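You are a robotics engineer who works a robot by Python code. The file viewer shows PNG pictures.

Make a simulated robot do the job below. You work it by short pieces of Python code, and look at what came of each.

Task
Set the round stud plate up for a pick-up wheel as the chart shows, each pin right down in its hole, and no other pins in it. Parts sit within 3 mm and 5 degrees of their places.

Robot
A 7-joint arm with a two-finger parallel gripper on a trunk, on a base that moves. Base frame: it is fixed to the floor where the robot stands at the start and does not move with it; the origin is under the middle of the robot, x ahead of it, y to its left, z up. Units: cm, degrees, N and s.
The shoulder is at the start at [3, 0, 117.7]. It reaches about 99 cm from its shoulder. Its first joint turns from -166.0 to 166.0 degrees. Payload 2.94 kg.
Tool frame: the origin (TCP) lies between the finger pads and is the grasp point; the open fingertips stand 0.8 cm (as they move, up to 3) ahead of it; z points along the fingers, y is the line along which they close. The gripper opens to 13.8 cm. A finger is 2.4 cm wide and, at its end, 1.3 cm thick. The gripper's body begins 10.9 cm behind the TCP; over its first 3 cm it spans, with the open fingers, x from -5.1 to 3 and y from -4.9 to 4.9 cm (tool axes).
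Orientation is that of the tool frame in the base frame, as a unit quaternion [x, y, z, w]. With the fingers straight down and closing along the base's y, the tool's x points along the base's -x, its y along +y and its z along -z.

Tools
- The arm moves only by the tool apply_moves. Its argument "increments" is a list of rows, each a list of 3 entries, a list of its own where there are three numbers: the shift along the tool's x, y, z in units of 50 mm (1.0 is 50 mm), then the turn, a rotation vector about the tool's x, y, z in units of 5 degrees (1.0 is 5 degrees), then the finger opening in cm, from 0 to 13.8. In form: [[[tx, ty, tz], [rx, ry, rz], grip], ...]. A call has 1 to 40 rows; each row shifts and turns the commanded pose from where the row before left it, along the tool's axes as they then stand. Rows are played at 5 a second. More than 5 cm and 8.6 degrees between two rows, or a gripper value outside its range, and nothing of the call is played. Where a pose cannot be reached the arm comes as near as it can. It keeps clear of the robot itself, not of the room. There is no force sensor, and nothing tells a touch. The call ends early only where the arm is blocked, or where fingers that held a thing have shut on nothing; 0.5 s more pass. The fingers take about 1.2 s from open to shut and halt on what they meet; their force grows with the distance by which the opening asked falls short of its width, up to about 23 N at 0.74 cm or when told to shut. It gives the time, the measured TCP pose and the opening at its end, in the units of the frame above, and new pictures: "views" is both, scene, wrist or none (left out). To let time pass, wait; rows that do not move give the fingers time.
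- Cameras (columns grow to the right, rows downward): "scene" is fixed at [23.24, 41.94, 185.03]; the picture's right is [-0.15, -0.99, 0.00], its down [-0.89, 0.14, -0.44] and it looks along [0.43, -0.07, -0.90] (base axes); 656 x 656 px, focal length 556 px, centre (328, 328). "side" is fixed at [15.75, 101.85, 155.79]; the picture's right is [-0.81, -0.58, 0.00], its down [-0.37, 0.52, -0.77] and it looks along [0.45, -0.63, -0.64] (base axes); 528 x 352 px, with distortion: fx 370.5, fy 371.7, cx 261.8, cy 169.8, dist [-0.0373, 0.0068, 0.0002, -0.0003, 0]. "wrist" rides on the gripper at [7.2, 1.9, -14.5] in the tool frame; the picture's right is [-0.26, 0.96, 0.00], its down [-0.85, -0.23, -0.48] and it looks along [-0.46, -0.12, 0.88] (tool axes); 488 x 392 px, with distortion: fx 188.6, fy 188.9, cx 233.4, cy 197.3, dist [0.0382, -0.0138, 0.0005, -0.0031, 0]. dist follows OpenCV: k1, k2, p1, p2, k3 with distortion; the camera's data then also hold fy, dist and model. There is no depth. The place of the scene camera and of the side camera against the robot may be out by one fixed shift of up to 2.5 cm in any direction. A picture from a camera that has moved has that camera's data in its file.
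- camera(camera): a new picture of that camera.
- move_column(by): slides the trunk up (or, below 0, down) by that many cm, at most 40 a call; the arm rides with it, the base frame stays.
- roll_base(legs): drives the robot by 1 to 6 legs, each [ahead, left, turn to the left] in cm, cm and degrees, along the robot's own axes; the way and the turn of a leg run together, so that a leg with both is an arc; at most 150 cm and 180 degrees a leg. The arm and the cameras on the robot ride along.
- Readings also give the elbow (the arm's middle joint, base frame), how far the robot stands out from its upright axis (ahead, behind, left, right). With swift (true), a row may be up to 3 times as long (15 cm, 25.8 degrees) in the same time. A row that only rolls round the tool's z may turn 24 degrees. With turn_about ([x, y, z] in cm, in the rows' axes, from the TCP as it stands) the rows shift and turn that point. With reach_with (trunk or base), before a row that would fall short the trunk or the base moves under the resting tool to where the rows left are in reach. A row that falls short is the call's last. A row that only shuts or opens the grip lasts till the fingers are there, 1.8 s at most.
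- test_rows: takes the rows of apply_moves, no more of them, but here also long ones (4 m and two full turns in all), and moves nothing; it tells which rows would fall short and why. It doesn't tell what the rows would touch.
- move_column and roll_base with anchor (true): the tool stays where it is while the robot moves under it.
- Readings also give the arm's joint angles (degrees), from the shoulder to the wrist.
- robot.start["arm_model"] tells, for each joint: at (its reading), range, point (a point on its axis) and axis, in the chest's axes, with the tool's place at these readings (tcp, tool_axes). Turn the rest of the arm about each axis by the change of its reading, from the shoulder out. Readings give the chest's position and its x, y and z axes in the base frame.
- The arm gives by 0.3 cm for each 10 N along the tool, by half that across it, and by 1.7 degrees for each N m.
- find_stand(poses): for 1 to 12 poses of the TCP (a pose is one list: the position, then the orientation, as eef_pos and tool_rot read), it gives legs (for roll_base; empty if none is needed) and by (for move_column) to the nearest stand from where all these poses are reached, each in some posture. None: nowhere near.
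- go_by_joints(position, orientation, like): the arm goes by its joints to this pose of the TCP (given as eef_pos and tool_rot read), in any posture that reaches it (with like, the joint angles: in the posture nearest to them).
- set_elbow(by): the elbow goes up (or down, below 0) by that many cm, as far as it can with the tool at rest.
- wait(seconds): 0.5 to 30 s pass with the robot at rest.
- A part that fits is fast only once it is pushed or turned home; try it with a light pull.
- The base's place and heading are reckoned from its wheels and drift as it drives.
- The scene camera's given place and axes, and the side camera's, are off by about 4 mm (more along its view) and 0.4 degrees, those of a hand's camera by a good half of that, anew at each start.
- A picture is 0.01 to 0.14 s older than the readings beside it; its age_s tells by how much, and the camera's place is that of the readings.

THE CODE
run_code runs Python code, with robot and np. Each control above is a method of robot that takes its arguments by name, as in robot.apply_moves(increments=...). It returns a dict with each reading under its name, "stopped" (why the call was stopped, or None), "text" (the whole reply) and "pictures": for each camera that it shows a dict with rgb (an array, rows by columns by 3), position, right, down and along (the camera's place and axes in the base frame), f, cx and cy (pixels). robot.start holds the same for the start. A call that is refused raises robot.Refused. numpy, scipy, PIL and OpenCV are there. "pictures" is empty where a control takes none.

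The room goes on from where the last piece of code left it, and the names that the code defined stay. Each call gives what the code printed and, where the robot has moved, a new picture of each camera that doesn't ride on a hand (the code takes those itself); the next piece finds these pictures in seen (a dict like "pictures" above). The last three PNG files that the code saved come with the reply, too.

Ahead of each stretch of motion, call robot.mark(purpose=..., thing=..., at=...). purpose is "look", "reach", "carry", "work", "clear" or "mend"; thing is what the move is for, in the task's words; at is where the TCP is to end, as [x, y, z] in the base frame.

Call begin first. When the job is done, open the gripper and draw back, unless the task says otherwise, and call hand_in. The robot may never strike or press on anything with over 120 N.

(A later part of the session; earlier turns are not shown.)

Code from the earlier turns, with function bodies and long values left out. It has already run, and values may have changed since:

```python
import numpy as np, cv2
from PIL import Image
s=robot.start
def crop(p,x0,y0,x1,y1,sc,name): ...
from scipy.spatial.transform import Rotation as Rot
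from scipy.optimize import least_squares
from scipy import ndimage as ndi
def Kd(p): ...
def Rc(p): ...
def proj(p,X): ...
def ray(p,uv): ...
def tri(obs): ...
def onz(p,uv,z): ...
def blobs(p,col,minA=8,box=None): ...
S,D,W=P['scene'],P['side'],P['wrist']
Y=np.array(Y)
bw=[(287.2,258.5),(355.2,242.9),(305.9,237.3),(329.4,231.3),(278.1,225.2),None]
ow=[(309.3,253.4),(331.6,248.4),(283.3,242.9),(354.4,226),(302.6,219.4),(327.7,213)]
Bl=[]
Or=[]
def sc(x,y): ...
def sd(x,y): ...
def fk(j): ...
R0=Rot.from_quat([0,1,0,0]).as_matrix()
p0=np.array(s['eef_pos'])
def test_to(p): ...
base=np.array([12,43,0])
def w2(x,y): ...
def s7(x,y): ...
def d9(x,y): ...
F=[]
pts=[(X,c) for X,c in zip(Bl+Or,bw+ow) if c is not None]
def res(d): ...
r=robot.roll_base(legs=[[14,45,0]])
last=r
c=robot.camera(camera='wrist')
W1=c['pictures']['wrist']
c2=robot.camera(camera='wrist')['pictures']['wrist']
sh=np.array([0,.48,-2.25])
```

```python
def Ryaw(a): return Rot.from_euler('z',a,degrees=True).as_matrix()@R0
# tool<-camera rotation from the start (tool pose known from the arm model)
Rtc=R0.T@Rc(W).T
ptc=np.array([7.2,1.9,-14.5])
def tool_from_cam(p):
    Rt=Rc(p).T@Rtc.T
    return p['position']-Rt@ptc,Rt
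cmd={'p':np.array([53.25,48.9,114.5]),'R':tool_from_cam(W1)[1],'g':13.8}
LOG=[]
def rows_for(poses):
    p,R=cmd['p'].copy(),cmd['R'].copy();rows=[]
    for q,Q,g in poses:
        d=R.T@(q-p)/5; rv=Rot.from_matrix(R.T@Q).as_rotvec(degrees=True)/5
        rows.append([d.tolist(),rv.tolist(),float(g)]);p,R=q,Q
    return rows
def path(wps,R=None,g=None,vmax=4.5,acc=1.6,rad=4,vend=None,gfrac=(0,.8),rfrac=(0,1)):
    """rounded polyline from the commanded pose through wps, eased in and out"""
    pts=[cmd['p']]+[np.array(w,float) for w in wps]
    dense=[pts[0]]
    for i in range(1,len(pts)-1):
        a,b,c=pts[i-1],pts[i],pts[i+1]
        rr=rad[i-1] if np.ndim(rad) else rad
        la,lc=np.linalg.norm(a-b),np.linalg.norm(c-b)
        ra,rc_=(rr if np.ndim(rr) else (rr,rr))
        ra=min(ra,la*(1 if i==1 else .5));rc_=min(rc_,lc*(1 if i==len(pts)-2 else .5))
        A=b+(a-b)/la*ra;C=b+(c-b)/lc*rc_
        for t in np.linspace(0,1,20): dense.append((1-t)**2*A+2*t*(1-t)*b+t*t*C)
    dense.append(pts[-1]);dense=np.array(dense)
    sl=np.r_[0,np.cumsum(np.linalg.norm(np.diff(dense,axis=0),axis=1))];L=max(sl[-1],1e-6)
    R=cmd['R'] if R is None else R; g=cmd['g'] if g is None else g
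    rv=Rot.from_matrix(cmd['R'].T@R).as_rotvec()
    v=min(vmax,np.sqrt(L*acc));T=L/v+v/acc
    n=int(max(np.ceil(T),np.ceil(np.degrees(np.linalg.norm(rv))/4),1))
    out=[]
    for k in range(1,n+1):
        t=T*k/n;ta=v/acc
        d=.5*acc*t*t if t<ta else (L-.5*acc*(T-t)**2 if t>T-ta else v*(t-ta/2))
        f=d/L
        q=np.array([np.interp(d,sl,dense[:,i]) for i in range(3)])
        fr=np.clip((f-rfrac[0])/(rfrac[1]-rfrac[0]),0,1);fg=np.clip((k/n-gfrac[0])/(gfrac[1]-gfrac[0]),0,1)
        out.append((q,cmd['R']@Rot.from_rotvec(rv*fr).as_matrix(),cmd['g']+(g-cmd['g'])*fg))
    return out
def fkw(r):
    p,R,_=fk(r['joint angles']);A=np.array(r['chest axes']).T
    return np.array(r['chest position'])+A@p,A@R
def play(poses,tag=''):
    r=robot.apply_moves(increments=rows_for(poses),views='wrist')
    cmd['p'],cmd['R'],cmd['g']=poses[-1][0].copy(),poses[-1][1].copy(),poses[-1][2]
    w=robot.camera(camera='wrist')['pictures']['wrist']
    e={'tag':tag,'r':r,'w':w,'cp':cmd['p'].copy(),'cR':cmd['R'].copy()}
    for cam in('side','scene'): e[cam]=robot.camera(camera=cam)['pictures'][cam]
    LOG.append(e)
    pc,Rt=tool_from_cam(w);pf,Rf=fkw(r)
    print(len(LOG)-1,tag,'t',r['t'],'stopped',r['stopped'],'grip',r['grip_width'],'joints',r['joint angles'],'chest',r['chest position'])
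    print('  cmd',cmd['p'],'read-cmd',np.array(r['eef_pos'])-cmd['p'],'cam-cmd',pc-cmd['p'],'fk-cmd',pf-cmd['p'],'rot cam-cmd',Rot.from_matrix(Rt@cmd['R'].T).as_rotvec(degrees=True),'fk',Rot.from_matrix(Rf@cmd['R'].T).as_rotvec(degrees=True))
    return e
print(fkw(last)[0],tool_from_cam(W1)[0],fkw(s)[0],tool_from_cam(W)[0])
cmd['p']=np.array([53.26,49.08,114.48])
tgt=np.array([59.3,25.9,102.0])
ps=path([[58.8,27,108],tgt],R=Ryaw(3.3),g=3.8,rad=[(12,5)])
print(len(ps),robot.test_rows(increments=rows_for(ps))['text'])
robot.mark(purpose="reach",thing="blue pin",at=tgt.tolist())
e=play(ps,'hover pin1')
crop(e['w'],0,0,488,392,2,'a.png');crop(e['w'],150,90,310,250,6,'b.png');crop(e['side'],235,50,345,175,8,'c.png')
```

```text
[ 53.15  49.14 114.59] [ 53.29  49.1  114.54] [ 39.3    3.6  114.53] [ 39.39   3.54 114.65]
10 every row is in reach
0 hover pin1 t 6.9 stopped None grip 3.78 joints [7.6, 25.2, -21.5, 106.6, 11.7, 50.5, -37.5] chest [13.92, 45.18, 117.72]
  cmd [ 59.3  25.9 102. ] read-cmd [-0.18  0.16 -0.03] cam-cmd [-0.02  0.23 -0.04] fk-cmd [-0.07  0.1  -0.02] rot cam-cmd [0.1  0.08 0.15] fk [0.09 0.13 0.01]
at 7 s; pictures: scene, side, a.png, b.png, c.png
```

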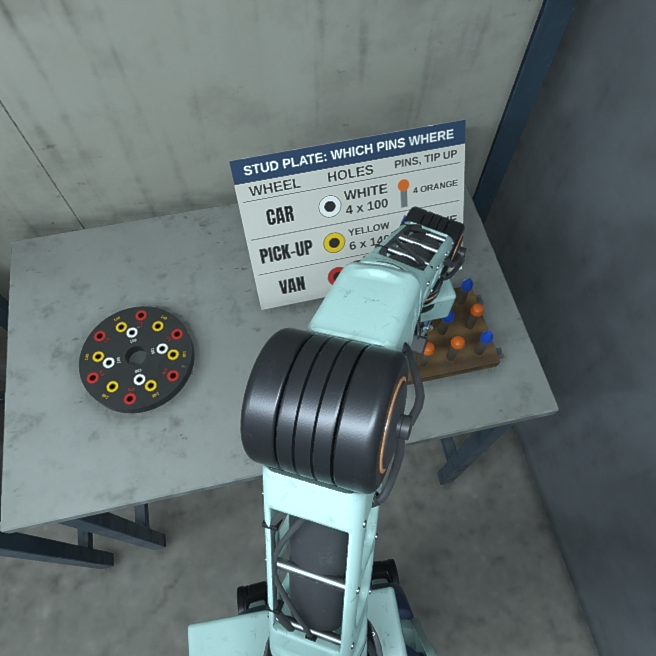

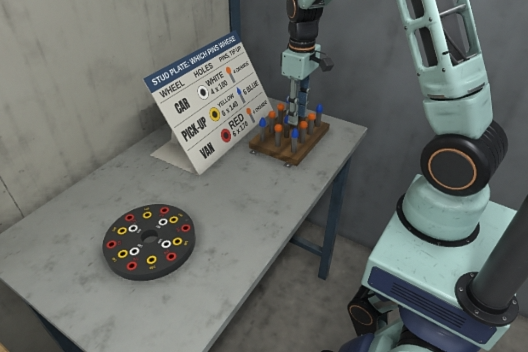

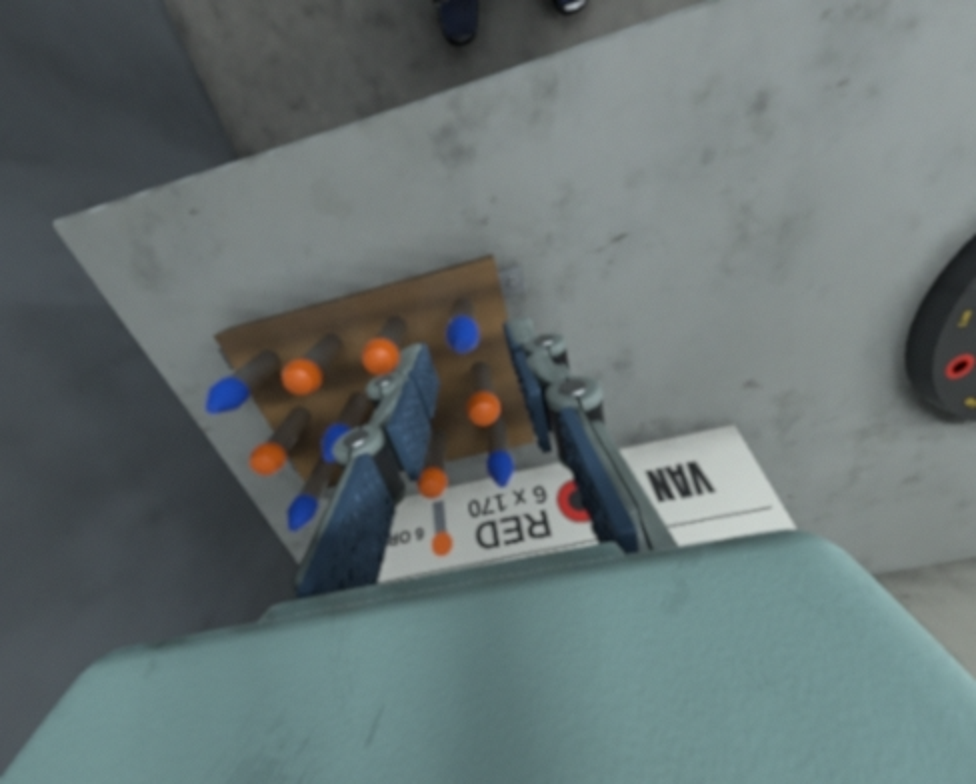

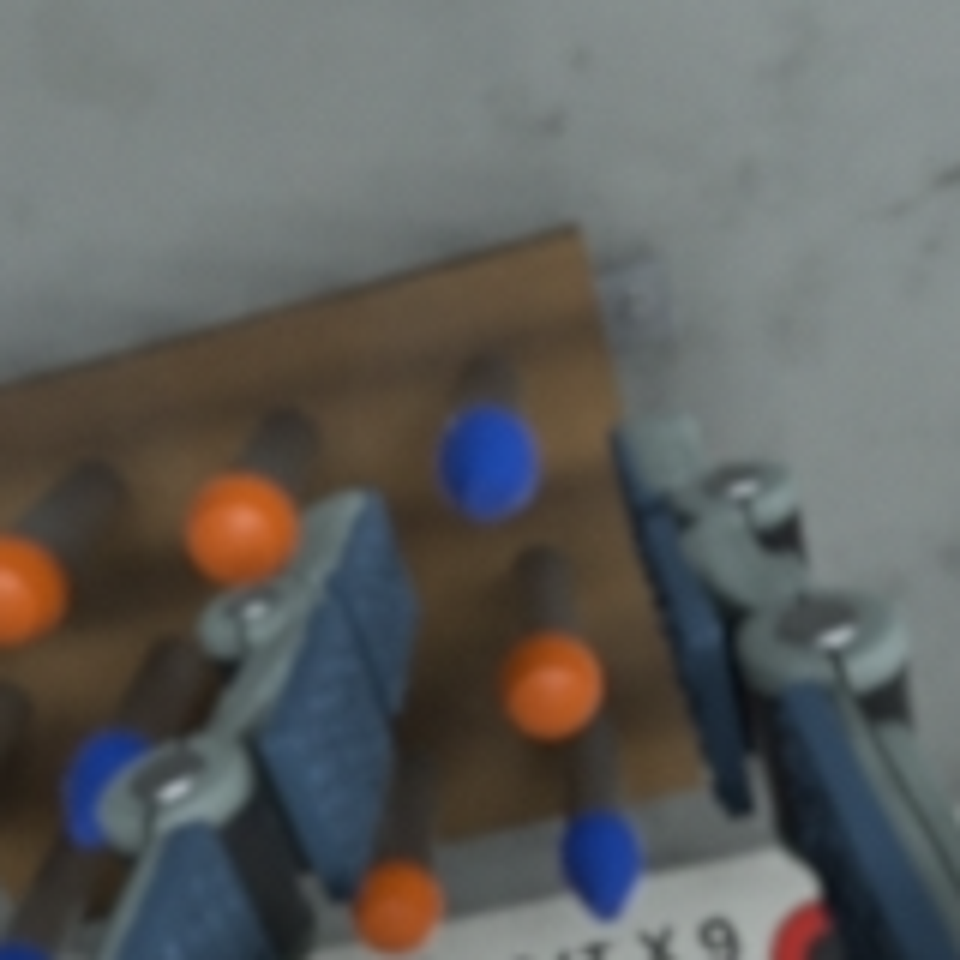

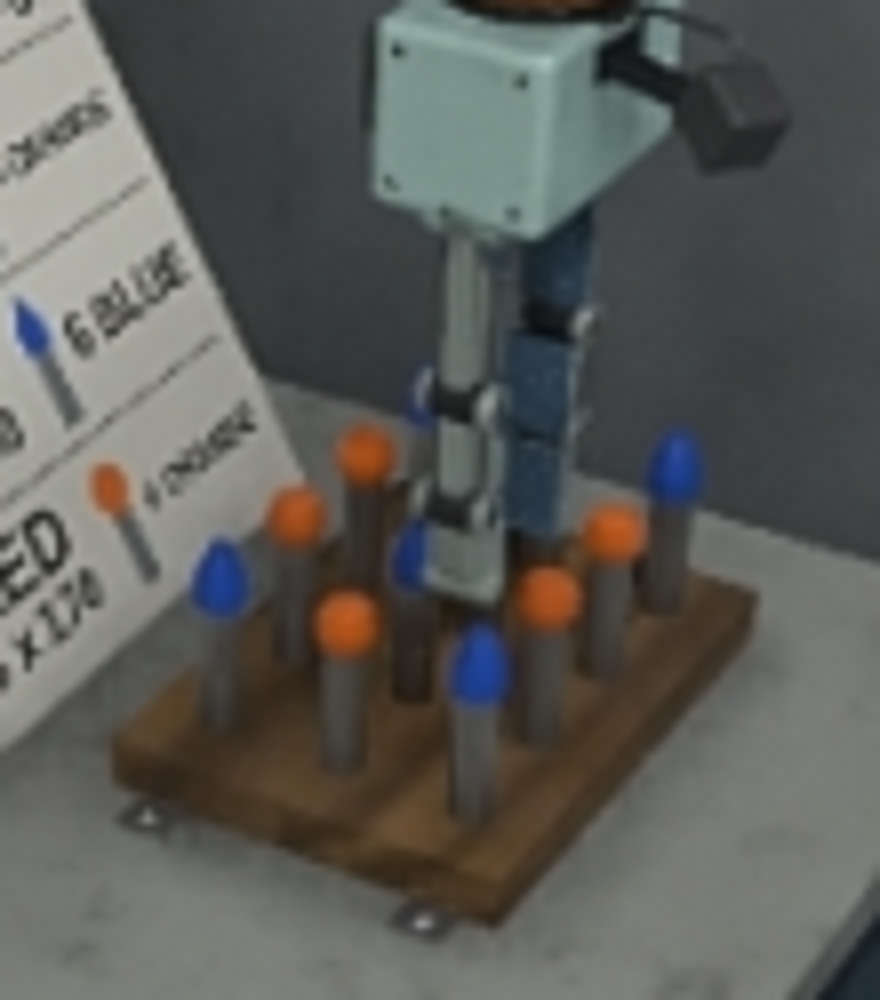

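```python
def avg(cam,n=8):
    ps=[robot.camera(camera=cam)['pictures'][cam] for _ in range(n)]
    p=dict(ps[-1]);p['f32']=np.mean([q['rgb'].astype(np.float32) for q in ps],0);p['rgb']=np.clip(p['f32']+.5,0,255).astype(np.uint8);return p
def zoom(p,box,sc,gain=1.0,sharp=0,marks=(),lines=()):
    x0,y0,x1,y1=[int(v) for v in box];im=p.get('f32',p['rgb']).astype(np.float32)
    if sharp: im=im+sharp*(im-cv2.GaussianBlur(im,(0,0),1.3))
    im=cv2.resize(im[y0:y1,x0:x1],None,fx=sc,fy=sc,interpolation=cv2.INTER_CUBIC)
    im=np.ascontiguousarray(np.clip(im*gain,0,255).astype(np.uint8))
    T=lambda uv:((np.array(uv)-[x0,y0]+.5)*sc-.5)
    for m in marks: cv2.drawMarker(im,tuple(int(round(v)) for v in T(m)),(0,255,0),cv2.MARKER_CROSS,9,1)
    for l in lines: cv2.polylines(im,[np.round(T(l)*16).astype(np.int32)],True,(0,255,0),1,cv2.LINE_AA,4)
    return im
def save(im,n): Image.fromarray(im).save(n)
e['w']=avg('wrist');e['side']=avg('side');e['scene']=avg('scene')
save(zoom(e['w'],(95,130,255,270),6,1.5,1.5),'a.png')
save(zoom(e['side'],(250,95,330,165),12,1.5,1.0),'b.png')
save(zoom(e['scene'],(435,270,505,365),10,1.5,1.0),'c.png')
for col in 'yrbo': print(col,blobs(e['w'],col,15).round(1).tolist())
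sh=np.array([0,1.6,-2.25])
print(proj(e['w'],np.array(Bl)+sh));print(proj(e['w'],np.array(Or)+sh))
```

```text
y []
r [[479.8, 182.8, 131.0], [284.8, 251.6, 153.0]]
b [[231.3, 166.5, 198.0], [112.6, 197.3, 282.0], [166.0, 219.6, 107.0], [250.5, 233.1, 149.0], [150.2, 255.6, 175.0]]
o [[189.8, 177.6, 230.0], [150.4, 187.9, 248.0], [241.8, 204.0, 182.0], [133.4, 229.0, 172.0], [216.2, 240.9, 124.0], [220.6, 271.6, 66.0]]
[[150.47 254.96]
 [251.81 231.94]
 [168.56 219.23]
 [205.01 210.68]
 [111.99 195.67]
 [232.3  164.22]]
[[183.06 247.19]
 [216.58 239.93]
 [133.36 228.25]
 [242.58 202.16]
 [150.85 186.25]
 [190.49 175.88]]
at 7 s; pictures: a.png, b.png, c.png
```

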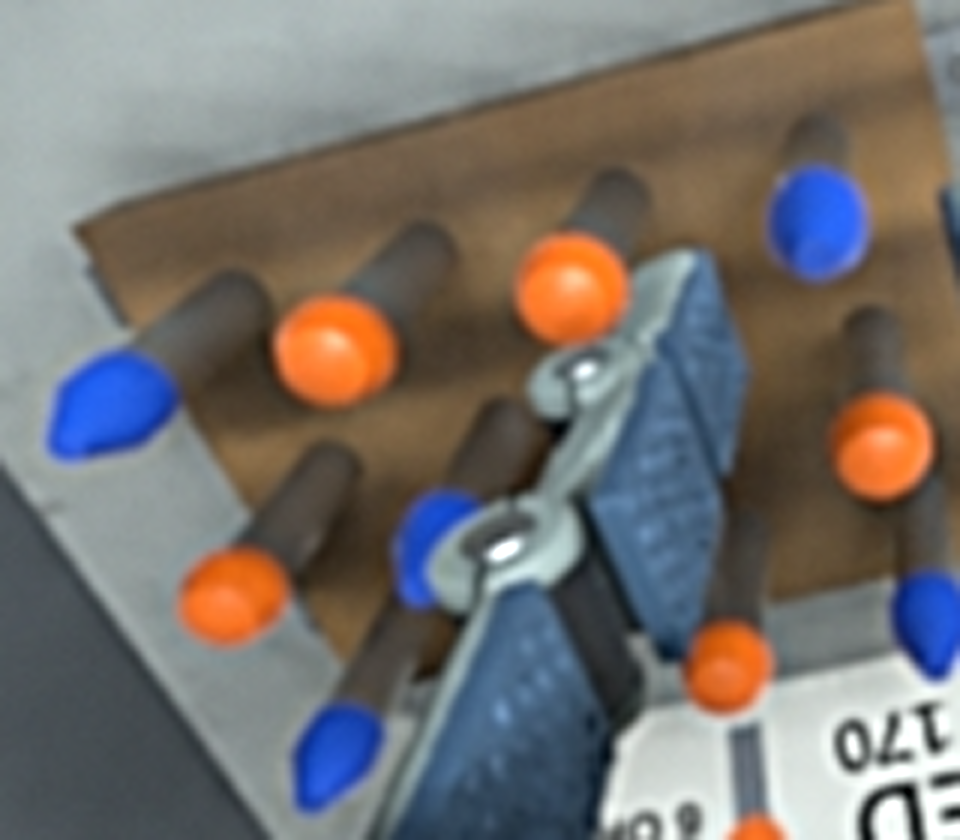

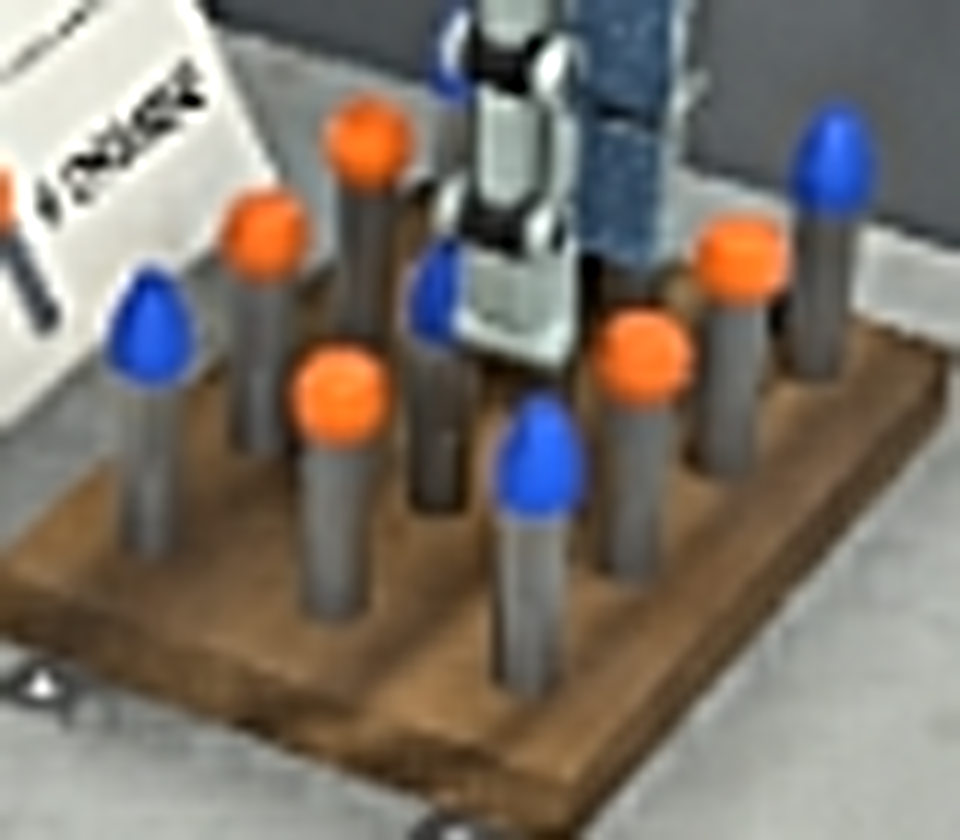

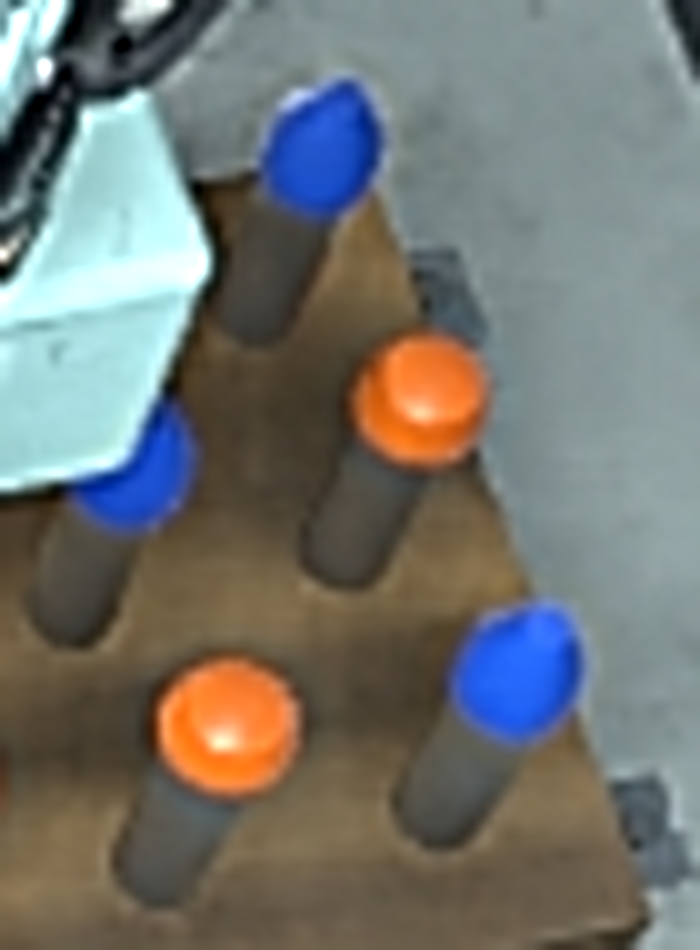

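```python
def wcam(p,R,m=np.zeros(6)):
    Rm=R@Rot.from_rotvec(m[3:],degrees=True).as_matrix()@Rtc
    return {'position':p+R@(ptc+m[:3]),'right':Rm[:,0],'down':Rm[:,1],'along':Rm[:,2],'f':W['f'],'fy':W['fy'],'cx':W['cx'],'cy':W['cy'],'dist':W['dist']}
TC=wcam(np.zeros(3),np.eye(3))
def pad(g,zt,cam=TC,hw=1.2,L=2.7):
    return [proj(cam,[[hw,sg*g/2,zt],[-hw,sg*g/2,zt],[-hw,sg*g/2,zt-L],[hw,sg*g/2,zt-L]]) for sg in(1,-1)]
save(zoom(e['w'],(165,145,305,245),8,1.5,1.5,lines=pad(3.8,2.9)),'a.png')
Wm=dict(W);Wm['f32']=W['rgb'].astype(np.float32)
save(zoom(Wm,(60,185,180,290),8,1.5,1.0,lines=pad(13.8,.8)),'b.png')
save(zoom(Wm,(305,140,445,245),8,1.5,1.0,lines=pad(13.8,.8)),'c.png')
```

```text
at 7 s; pictures: a.png, b.png, c.png
```

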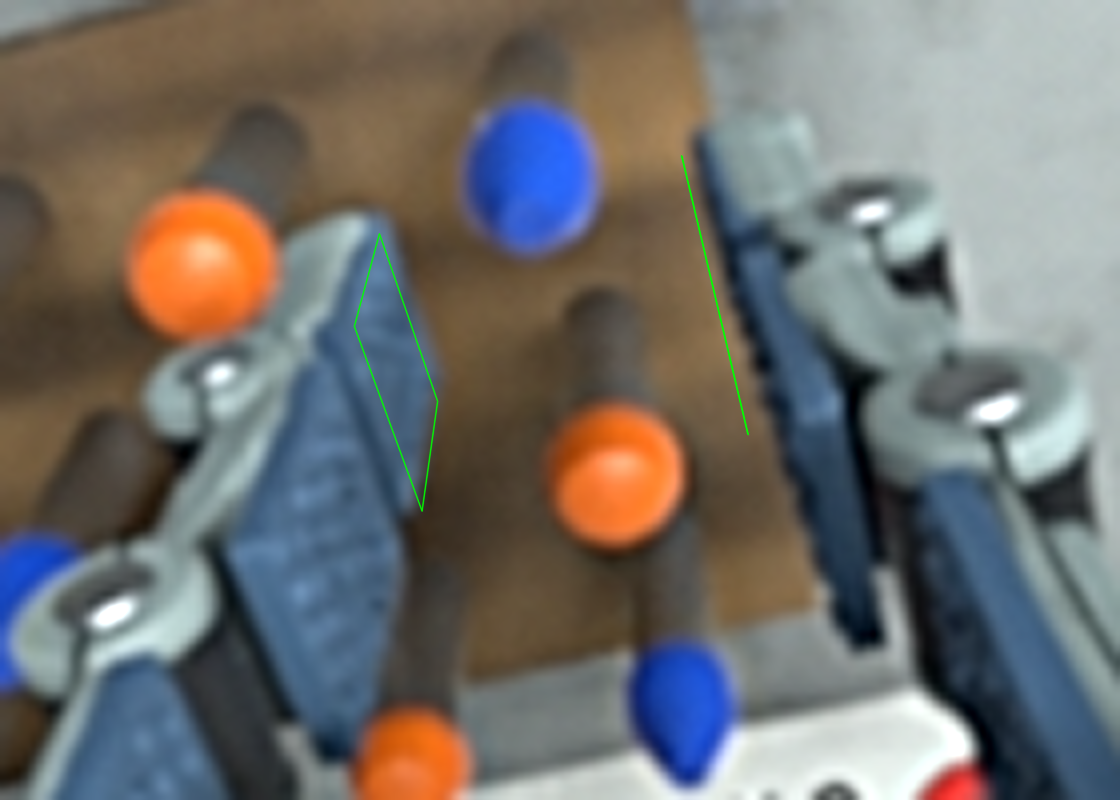

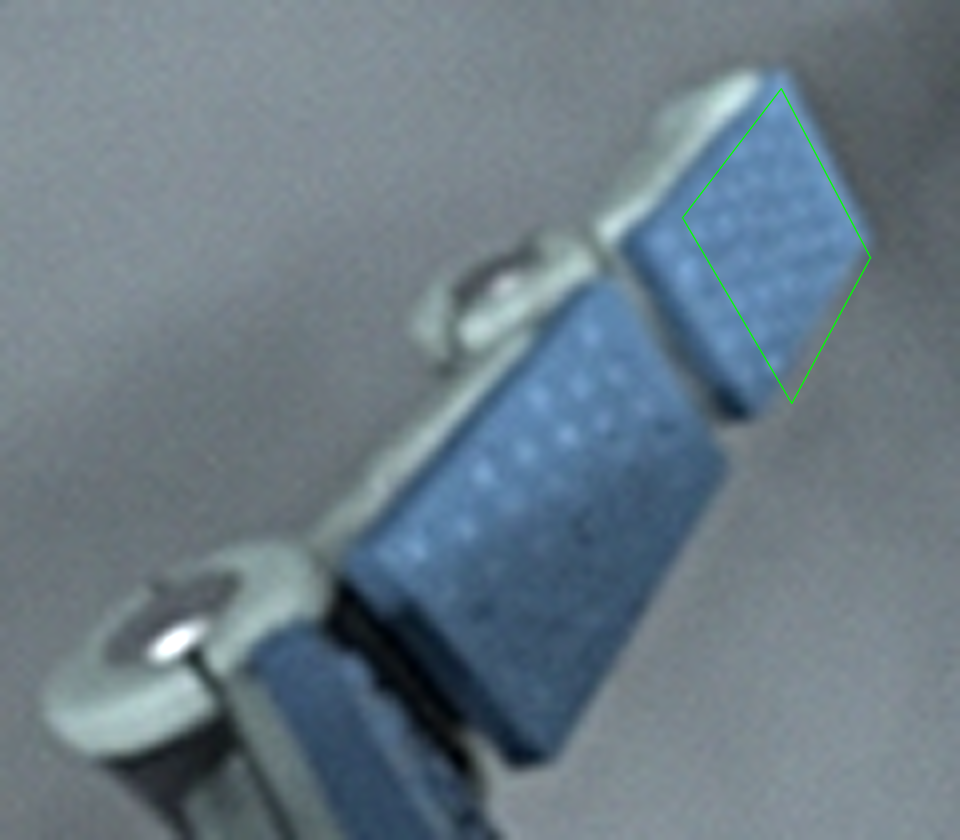

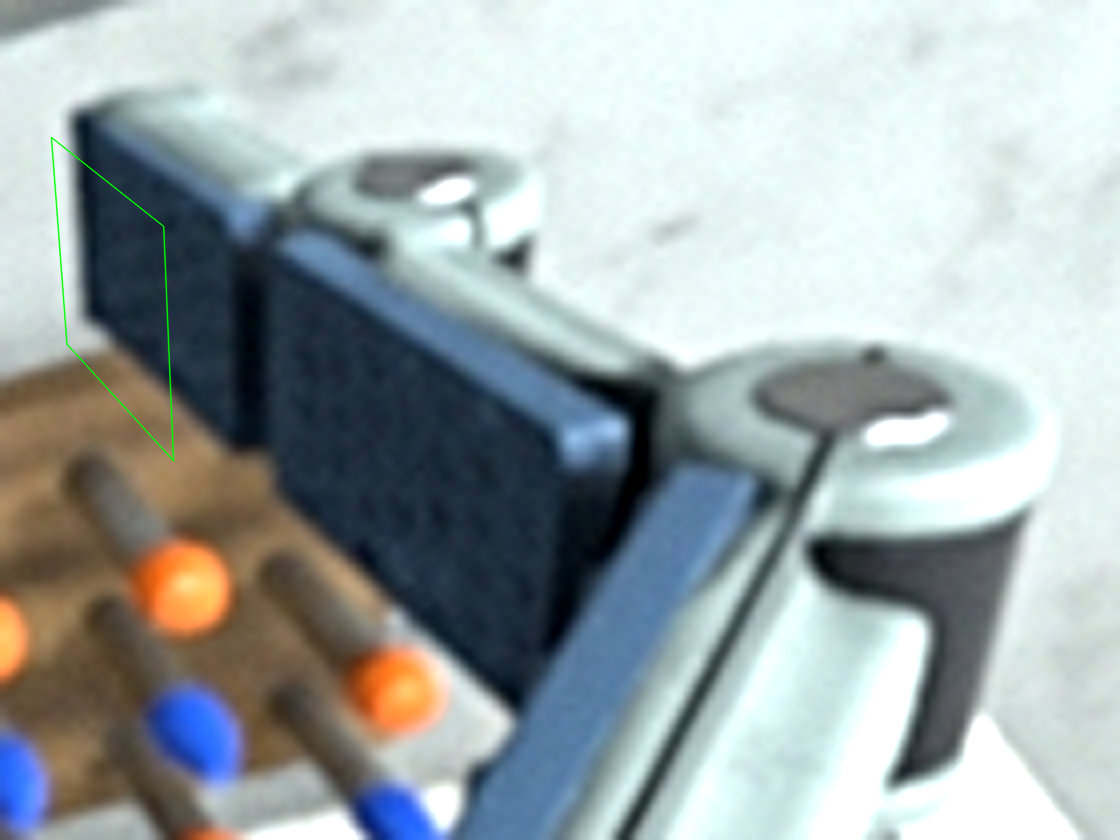

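```python
def Z(x0,y0,sc): return lambda x,y:np.array([x0+(x+.5)/sc-.5,y0+(y+.5)/sc-.5])
za,zl,zr=Z(165,145,8),Z(60,185,8),Z(305,140,8)
# (feature, xsign, opening, ysign, uv)
FO=[(0,1,3.78,-1,za(210,362)),(0,1,3.78,1,za(861,198)),(1,1,3.78,-1,za(104,592)),(1,1,3.78,1,za(972,386)),(2,1,3.78,-1,za(386,214)),(2,1,3.78,1,za(697,134)),(2,-1,3.78,-1,za(442,380)),
(0,1,13.8,-1,zl(494,281)),(0,1,13.8,1,zr(415,175)),(1,1,13.8,-1,zl(173,620)),(1,1,13.8,1,zr(851,397)),(2,1,13.8,-1,zl(788,72)),(2,1,13.8,1,zr(73,113)),(2,-1,13.8,-1,zl(874,243)),(2,-1,13.8,1,zr(87,314)),
(3,1,13.8,-1,zl(640,240)),(3,1,13.8,1,zr(232,222)),(3,-1,13.8,-1,zl(755,412)),(3,-1,13.8,1,zr(238,448)),(4,1,13.8,-1,zl(362,556)),(4,1,13.8,1,zr(563,445))]
F0=np.array([[1.4,1.5,-3.2],[1.5,1.4,-7.1],[1.2,0,0],[1.2,0,-3.2],[1.2,0,-6.6]])
def fres(m,Fp,zt):
    cam=wcam(np.zeros(3),np.eye(3),m)
    X=[[xs*Fp[i,0],ys*(g/2+Fp[i,1]),Fp[i,2]+(0.8 if g>10 else zt)] for i,xs,g,ys,uv in FO]
    return np.r_[((proj(cam,X)-np.array([f[4] for f in FO]))/0.4).ravel(),(Fp[2]-F0[2])/[.08,.1,.1]]
rr=least_squares(lambda x:np.r_[fres(x[:6],x[6:21].reshape(5,3),x[21]),x[:6]/.23],np.r_[np.zeros(6),F0.ravel(),2.9],loss='soft_l1')
print(rr.x[:6],rr.x[6:21].reshape(5,3),rr.x[21],(rr.fun[:42]*.4))
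FX=rr.x.copy()
def sig(p,col):
    im=p.get('f32',p['rgb']).astype(np.float32);R,G,B=im[...,0],im[...,1],im[...,2]
    return {'b':B-(R+G)/2,'o':R-(G+B)/2,'y':(R+G)/2-B,'r':R-(G+B)/2,'w':(R+G+B)/3}[col]
def contour(p,col,c,rmax,n=48,rmin=1.5):
    s_=sig(p,col);out=[];c=np.array(c,float)
    rs=np.arange(rmin,rmax,.1)
    for th in np.arange(n)*2*np.pi/n:
        d=np.array([np.cos(th),np.sin(th)]);q=c+rs[:,None]*d
        v=ndi.map_coordinates(s_,[q[:,1],q[:,0]],order=1,mode='nearest')
        g=-ndi.gaussian_filter1d(v,5,order=1,mode='nearest');k=g.argmax()
        w_=np.clip(g-.4*g[k],0,None)*(abs(rs-rs[k])<2.2)
        out.append(c+d*(w_@rs)/(w_.sum()+1e-9))
    return np.array(out)
TH=np.arange(16)*2*np.pi/16;NN=np.c_[np.cos(TH),np.sin(TH)]
def supp(pts): return (pts@NN.T).max(0)
CI=np.c_[np.cos(np.arange(40)*np.pi/20),np.sin(np.arange(40)*np.pi/20)]
def circ(r,z): return np.c_[CI*r,np.full(40,z)]
def head(kind,G):
    # origin: underside of the collar
    if kind=='b': return np.r_[circ(G[0],0),circ(G[0],G[1]),circ(G[2],G[3])]
    return np.concatenate([circ(G[4],0),circ(G[4],G[5])]+[circ(G[6]*np.cos(a),G[7]+G[6]*np.sin(a)) for a in np.radians(np.arange(0,75,10))])
def meas(p,col,uv):
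    b=blobs(p,col,15);k=np.argmin(np.linalg.norm(b[:,:2]-uv,axis=1));r=np.sqrt(b[k,2]/np.pi)
    return supp(contour(p,col,b[k,:2],r*1.35+2.5,rmin=.6*r))
PIN0=np.array(Bl+Or)+[0.15,1.55,-2.25];KIND='b'*6+'o'*6
VIEWS={'S':S,'D':D,'w1':W1,'h0':LOG[0]['w']}
HO=[]
for v,ids,off in(('S',range(12),[-.15,-1.55,2.25]),('D',range(12),[-.15,-1.55,2.25]),('w1',[4,5,8,10,11],[0,0,0]),('h0',[0,1,4,5,7,8,9,10,11],[0,0,0])):
    for i in ids: HO.append((v,i,meas(VIEWS[v],KIND[i],proj(VIEWS[v],PIN0[i]+off)[0])))
# plate
def hole(pl,col,k):
    r_,a={'y':(pl[4],60*k),'r':(8.5,30+60*k),'w':(5.0,pl[5]+90*k)}[col];a=np.radians(a+pl[3])
    return np.array([pl[0]+r_*np.cos(a),pl[1]+r_*np.sin(a),pl[2]])
PL0=np.array([69.4,72.9,87.64,23,7.0,-15,1.1])
RO=[]
for v,off in(('S',[-.15,-1.55,2.25]),('D',[-.15,-1.55,2.25])):
    for col in 'yr':
        for k in range(6): RO.append((v,col,k,meas(VIEWS[v],col,proj(VIEWS[v],hole(PL0,col,k)+off)[0])))
for col in 'yr':
    for k in range(6): print(col,k,hole(PL0,col,k),proj(W1,hole(PL0,col,k)),proj(LOG[0]['w'],hole(PL0,col,k)))
```

```text
[-0.17 -0.08 -0.07  0.14  0.    0.16] [[ 1.34  1.46 -3.67]
 [ 1.32  1.55 -7.69]
 [ 1.18  0.08  0.01]
 [ 1.11  0.26 -3.21]
 [ 1.43  0.05 -7.67]] 3.0266459286813516 [ 0.44  0.03 -0.    0.07 -0.2  -0.09 -0.14  0.11 -0.4   0.1  -0.32 -0.11 -0.25 -0.03  0.06 -0.6   0.57  0.06  0.13 -0.18  0.15  0.12 -0.51  0.12 -0.5   0.1
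 -0.25 -0.37 -0.4   0.67  1.11 -0.09  0.23 -0.02  0.05  0.26  0.1  -0.09  0.08  0.58 -0.06 -0.38]
y 0 [75.84 75.64 87.64] [[359.95 197.95]] [[536.62 187.14]]
y 1 [70.25 79.85 87.64] [[380.66 173.27]] [[568.53 152.4 ]]
y 2 [63.81 77.11 87.64] [[370.29 149.26]] [[567.99 115.35]]
y 3 [62.96 70.16 87.64] [[336.87 153.7 ]] [[538.91 114.18]]
y 4 [68.55 65.95 87.64] [[318.31 180.86]] [[497.58 156.44]]
y 5 [74.99 68.69 87.64] [[330.73 201.21]] [[498.87 190.02]]
r 0 [74.52 79.69 87.64] [[378.09 189.53]] [[559.44 176.07]]
r 1 [66.08 80.72 87.64] [[386.98 155.01]] [[574.61 128.04]]
r 2 [60.96 73.94 87.64] [[355.43 140.13]] [[560.42  97.76]]
r 3 [64.28 66.11 87.64] [[318.19 163.91]] [[509.88 128.14]]
r 4 [72.72 65.08 87.64] [[315.45 196.7 ]] [[481.65 181.82]]
r 5 [77.84 71.86 87.64] [[343.85 207.88]] [[510.72 201.1 ]]
at 7 s; pictures: none, as the robot has not moved
```

```python
for v,col,k in(('w1','y',2),('w1','y',5),('w1','r',1),('w1','r',2),('w1','r',4),('h0','r',4)):
    RO.append((v,col,k,meas(VIEWS[v],col,proj(VIEWS[v],hole(PL0,col,k))[0])))
def fused(r,w):
    pc,Rt=tool_from_cam(w);pf,Rf=fkw(r)
    return (pc-Rt@np.array([-.05,0,0])+pf+np.array(r['eef_pos']))/3,Rot.from_matrix([Rt,Rf]).mean().as_matrix()
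POSE={'w1':fused(last,W1),'h0':fused(LOG[0]['r'],LOG[0]['w'])}
def fixcam(p,c,d):
    Ry=Rot.from_euler('z',c[3],degrees=True).as_matrix();o=np.array([14,45,0])
    Rm=Ry@Rot.from_rotvec(d[3:],degrees=True).as_matrix()@Rc(p).T
    q={k:v for k,v in p.items()};q.update(position=Ry@(p['position']+d[:3]-o)+o+c[:3],right=Rm[:,0],down=Rm[:,1],along=Rm[:,2]);return q
GRID=np.array([(2,0),(2,3),(1,1),(1,2),(0,0),(0,3),(2,1),(2,2),(1,0),(1,3),(0,1),(0,2)],float)-[1,1.5]
X={'c':np.array([.15,1.55,-2.25,0]),'S':np.zeros(6),'D':np.zeros(6),'m':FX[:6],'F':FX[6:],'pins':PIN0[:,:2].ravel(),'zh':np.array([93.3]),'G':np.array([1,.4,.25,2.6,1,.4,.85,.8]),'pl':PL0,'eb':np.zeros(3),'grid':np.array([65.3,18,-3.6,5.45,5.45])}
def gridpts(g):
    a=np.radians(g[2]);return g[:2]+(GRID*g[3:5])@np.array([[np.cos(a),np.sin(a)],[-np.sin(a),np.cos(a)]])
def tpose(v,X):
    p,R=POSE[v];d=X['d'+v];return p+d[:3],Rot.from_rotvec(d[3:],degrees=True).as_matrix()@R
def cams(X):
    C={'S':fixcam(S,X['c'],X['S']),'D':fixcam(D,X['c'],X['D'])}
    for v in POSE: C[v]=wcam(*tpose(v,X),X['m'])
    return C
PO=[]  # finger features seen by the side camera: (view, opening, feature, xsign, ysign, uv)
def resid(X,parts=False):
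    C=cams(X);pins=X['pins'].reshape(12,2);H={k:head(k,X['G']) for k in 'bo'}
    eb=lambda v:X['eb'][{'S':0,'D':1}.get(v,2)]
    a=[(supp(proj(C[v],H[KIND[i]]+np.r_[pins[i],X['zh']]))+eb(v)-h)/.4 for v,i,h in HO]
    b=[(supp(proj(C[v],circ(X['pl'][6],0)+hole(X['pl'],col,k)))+eb(v)-h)/.3 for v,col,k,h in RO]
    pr=[X['S']/.4,X['D']/.4,X['m']/.23,X['c'][3:]/1.,X['eb']/.2,fres(X['m'],X['F'][:15].reshape(5,3),X['F'][15]),((pins-gridpts(X['grid']))/.08).ravel(),[(X['pl'][5]+15)/5,(X['pl'][4]-7)/.02]]
    pr+=[X['d'+v]/[.05,.05,.05,.05,.05,.07] for v in POSE]
    if parts: return np.array(a)*.4,np.array(b)*.3
    return np.concatenate(a+b+pr)
def BA(n=25):
    global X
    for v in POSE: X.setdefault('d'+v,np.zeros(6))
    ks=list(X);sz=np.cumsum([0]+[len(X[k]) for k in ks]);un=lambda x:{k:x[sz[i]:sz[i+1]] for i,k in enumerate(ks)}
    r=least_squares(lambda x:resid(un(x)),np.concatenate([X[k] for k in ks]),loss='soft_l1',x_scale='jac',max_nfev=n)
    X=un(r.x);a,b=resid(X,True)
    for k in X:
        if k not in('pins','F'): print(k,X[k])
    print('rms',a.std(),b.std())
import time;t0=time.time();BA();print(time.time()-t0)
print(np.c_[X['pins'].reshape(12,2),X['pins'].reshape(12,2)-gridpts(X['grid'])])
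a,b=resid(X,True)
for (v,i,h),r_ in zip(HO,a): print(v,i,r_@NN/8,r_.std().round(2),end=' | ')
for (v,c_,i,h),r_ in zip(RO,b): print(v,c_,i,r_@NN/8,r_.std().round(2),end=' | ')
print(tpose('h0',X)[0]-cmd['p'])
```

```text
c [ 0.5   1.45 -1.78 -0.15]
S [ 0.17 -0.01 -0.07  0.07  0.08 -0.22]
D [-0.17  0.01  0.07  0.17  0.22  0.01]
m [-0.14 -0.1  -0.06  0.1  -0.13  0.14]
zh [93.2]
G [0.93 0.73 0.51 1.97 0.86 1.25 1.03 0.44]
pl [ 70.07  72.66  87.41  22.53   6.99 -15.     1.01]
eb [0.43 0.43 0.57]
grid [65.76 17.54  3.23  5.47  5.48]
dw1 [-0.01  0.02  0.02 -0.    0.01  0.01]
dh0 [ 0.01 -0.02 -0.02  0.   -0.01 -0.01]
rms 0.23523875530589403 0.16231891732222636
9.061227798461914
[[71.66  9.66 -0.02  0.02]
 [70.7  26.08 -0.06  0.03]
 [65.9  14.8  -0.02 -0.  ]
 [65.6  20.27 -0.01 -0.  ]
 [60.74  9.08 -0.03  0.06]
 [59.83 25.45 -0.02  0.01]
 [71.41 15.11  0.03 -0.01]
 [71.09 20.58  0.02 -0.01]
 [66.25  9.3   0.02 -0.04]
 [65.35 25.74  0.05 -0.  ]
 [60.47 14.47  0.01 -0.02]
 [60.16 19.95  0.01 -0.01]]
S 0 [ 0.05 -0.07] 0.12 | S 1 [0.08 0.04] 0.11 | S 2 [-0.02  0.04] 0.1 | S 3 [-0.02  0.01] 0.06 | S 4 [-0.12 -0.07] 0.15 | S 5 [-0.06 -0.05] 0.12 | S 6 [0.01 0.02] 0.08 | S 7 [-0.05  0.11] 0.11 | S 8 [0.08 0.04] 0.11 | S 9 [-0.04 -0.04] 0.1 | S 10 [ 0.06 -0.02] 0.1 | S 11 [0.03 0.  ] 0.1 | D 0 [-0.    0.01] 0.14 | D 1 [ 0.1  -0.18] 0.21 | D 2 [-0.05 -0.1 ] 0.18 | D 3 [ 0.01 -0.07] 0.14 | D 4 [ 0.46 -0.35] 0.59 | D 5 [-0.07 -0.09] 0.15 | D 6 [0.   0.03] 0.12 | D 7 [-0.03 -0.  ] 0.1 | D 8 [-0.02  0.12] 0.12 | D 9 [-0.06  0.13] 0.13 | D 10 [-0.05  0.1 ] 0.11 | D 11 [-0.07  0.15] 0.16 | w1 4 [-0.04  0.06] 0.31 | w1 5 [-0.12  0.01] 0.17 | w1 8 [0.09 0.03] 0.19 | w1 10 [-0.04 -0.02] 0.15 | w1 11 [0.15 0.01] 0.16 | h0 0 [ 0.07 -0.09] 0.35 | h0 1 [0.18 0.11] 0.29 | h0 4 [ 0.01 -0.02] 0.33 | h0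 5 [ 0.02 -0.06] 0.14 | h0 7 [-0.09  0.1 ] 0.2 | h0 8 [0.04 0.03] 0.1 | h0 9 [-0.09 -0.06] 0.17 | h0 10 [ 0.06 -0.02] 0.17 | h0 11 [-0.12 -0.03] 0.19 | S y 0 [-0.03  0.  ] 0.07 | S y 1 [-0.03 -0.01] 0.09 | S y 2 [-0.    0.02] 0.07 | S y 3 [ 0.02 -0.  ] 0.07 | S y 4 [-0.05  0.01] 0.09 | S y 5 [-0.01 -0.01] 0.07 | S r 0 [0.02 0.03] 0.11 | S r 1 [ 0.01 -0.01] 0.11 | S r 2 [-0.03  0.02] 0.07 | S r 3 [ 0.   -0.01] 0.06 | S r 4 [0.04 0.  ] 0.12 | S r 5 [ 0.07 -0.03] 0.09 | D y 0 [-0.02 -0.03] 0.15 | D y 1 [-0.01 -0.  ] 0.15 | D y 2 [0.05 0.04] 0.11 | D y 3 [-0.03  0.07] 0.14 | D y 4 [-0.03  0.04] 0.16 | D y 5 [ 0.02 -0.03] 0.14 | D r 0 [0.01 0.01] 0.21 | D r 1 [0.05 0.  ] 0.14 | D r 2 [ 0.04 -0.03] 0.09 | D r 3 [-0.01  0.01] 0.18 | D r 4 [ 0.02 -0.04] 0.15 | D r 5 [-0.12 -0.08] 0.26 | w1 y 2 [-0.01 -0.  ] 0.16 | w1 y 5 [-0.02  0.05] 0.15 | w1 r 1 [-0.04  0.02] 0.23 | w1 r 2 [ 0.03 -0.  ] 0.16 | w1 r 4 [ 0.07 -0.08] 0.18 | h0 r 4 [-0.03  0.02] 0.34 | [-0.1   0.14 -0.05]
at 7 s; pictures: none, as the robot has not moved
```

```python
cmd['p'],cmd['R']=tpose('h0',X)
RG=Ryaw(3.3);ZG=94.7
pins=X['pins'].reshape(12,2)
tgt=np.r_[pins[5],ZG]
ps=path([np.r_[pins[5],99],tgt],R=RG,g=3.8,rad=2,acc=1.0)
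robot.mark(purpose="reach",thing="blue pin",at=tgt.tolist())
e=play(ps,'at pin1');e['w']=avg('wrist');e['side']=avg('side',4)
TCm=wcam(np.zeros(3),np.eye(3),X['m'])
def hull(p): return cv2.convexHull(p.astype(np.float32)).reshape(-1,2)
def inhand(w,z=None):
    h=meas(w,'b',proj(TCm,[0,0,.8])[0]);H=head('b',X['G'])*[1,1,-1]
    f=lambda x:supp(proj(TCm,H+(x if z is None else np.r_[x,z])))+X['eb'][2]-h
    r=least_squares(f,[0,0,1.5] if z is None else [0,0],loss='soft_l1',f_scale=.3);return r.x,r.fun.std()
print(inhand(e['w']),inhand(e['w'],1.5))
save(zoom(e['w'],(165,125,305,245),8,1.5,1.5,lines=[hull(proj(TCm,head('b',X['G'])*[1,1,-1]+[0,0,1.5])),proj(TCm,circ(.75,7.3))]),'a.png')
save(zoom(e['side'],(250,85,330,165),11,1.5,1.0),'b.png')
```

```text
1 at pin1 t 8.4 stopped None grip 3.78 joints [10.6, 33.2, -18.6, 107.5, 15.2, 41.8, -40.6] chest [13.92, 45.17, 117.72]
  cmd [59.83 25.45 94.7 ] read-cmd [ 0.03 -0.07  0.18] cam-cmd [-0.06 -0.04  0.16] fk-cmd [-0.02 -0.09  0.23] rot cam-cmd [0.03 0.23 0.03] fk [0.05 0.09 0.06]
(array([0.22, 0.03, 1.14]), np.float64(0.2260311879902935)) (array([ 0.06, -0.01]), np.float64(0.22112920678281606))
at 8 s; pictures: scene, side, a.png, b.png
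```

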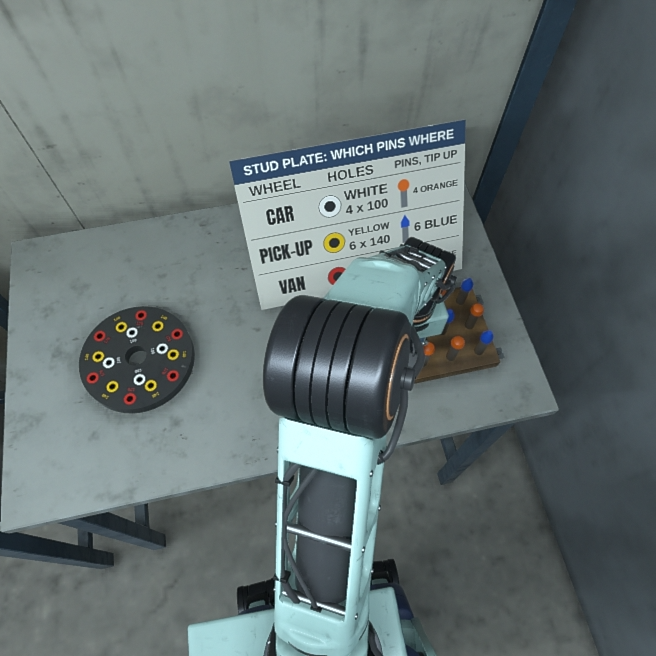

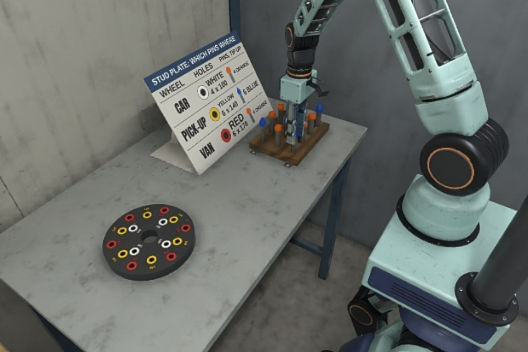

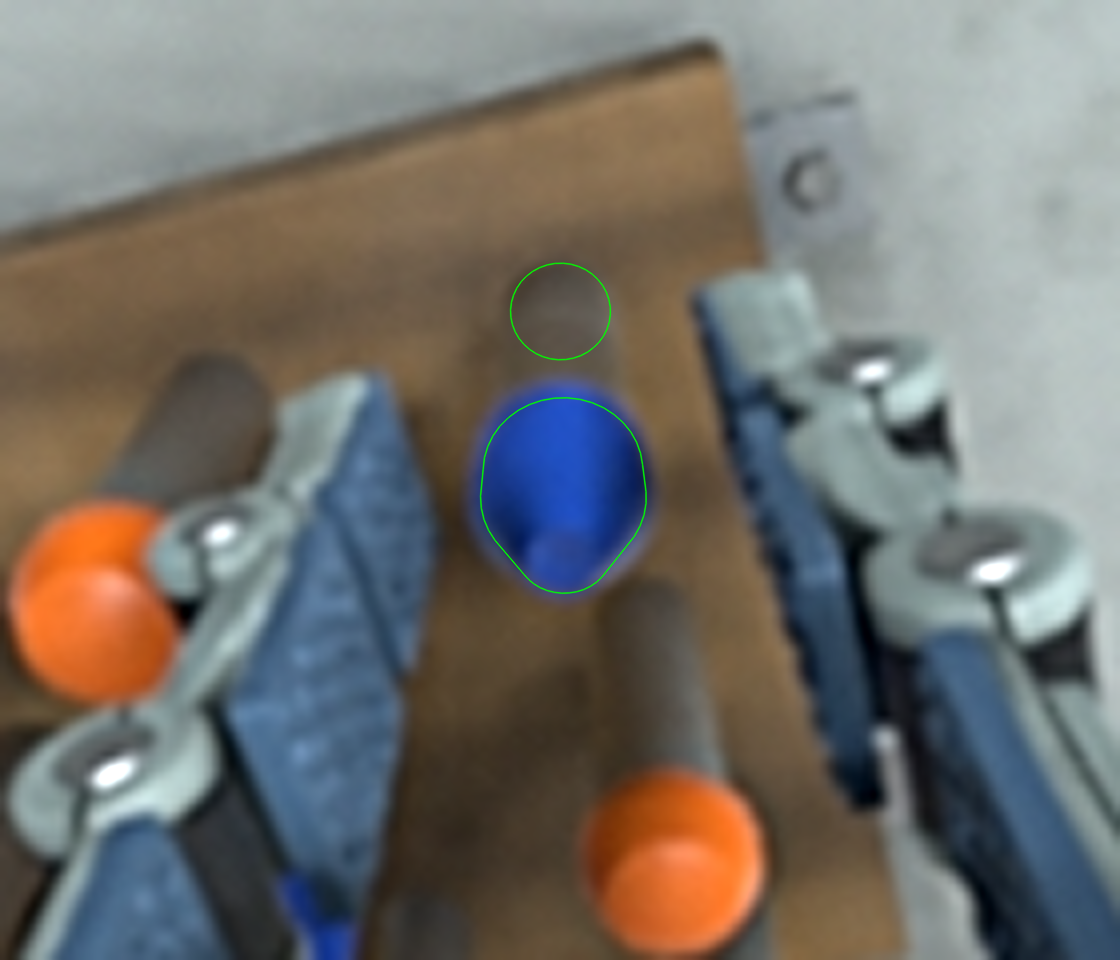

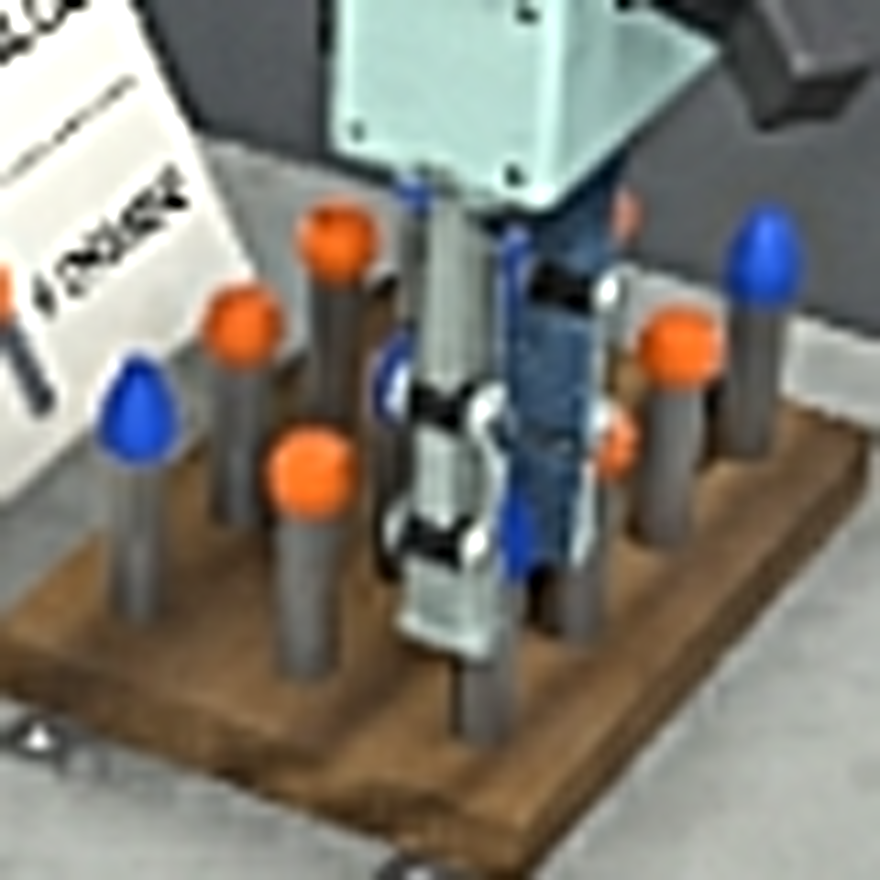

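```python
e=play([(cmd['p'],cmd['R'],0.0)],'grip pin1');e['w']=avg('wrist');e['side']=avg('side',4)
save(zoom(e['w'],(165,125,305,245),8,1.5,1.5,lines=[proj(TCm,circ(.75,7.3))]),'a.png')
save(zoom(e['side'],(250,85,330,165),11,1.5,1.0),'b.png')
```

```text
2 grip pin1 t 9.2 stopped None grip 2.08 joints [10.6, 33.2, -18.6, 107.5, 15.2, 41.8, -40.6] chest [13.92, 45.18, 117.72]
  cmd [59.83 25.45 94.7 ] read-cmd [ 0.03 -0.06  0.19] cam-cmd [-0.06 -0.03  0.17] fk-cmd [-0.01 -0.08  0.23] rot cam-cmd [0.03 0.19 0.02] fk [0.04 0.09 0.06]
at 9 s; pictures: scene, side, a.png, b.png
```

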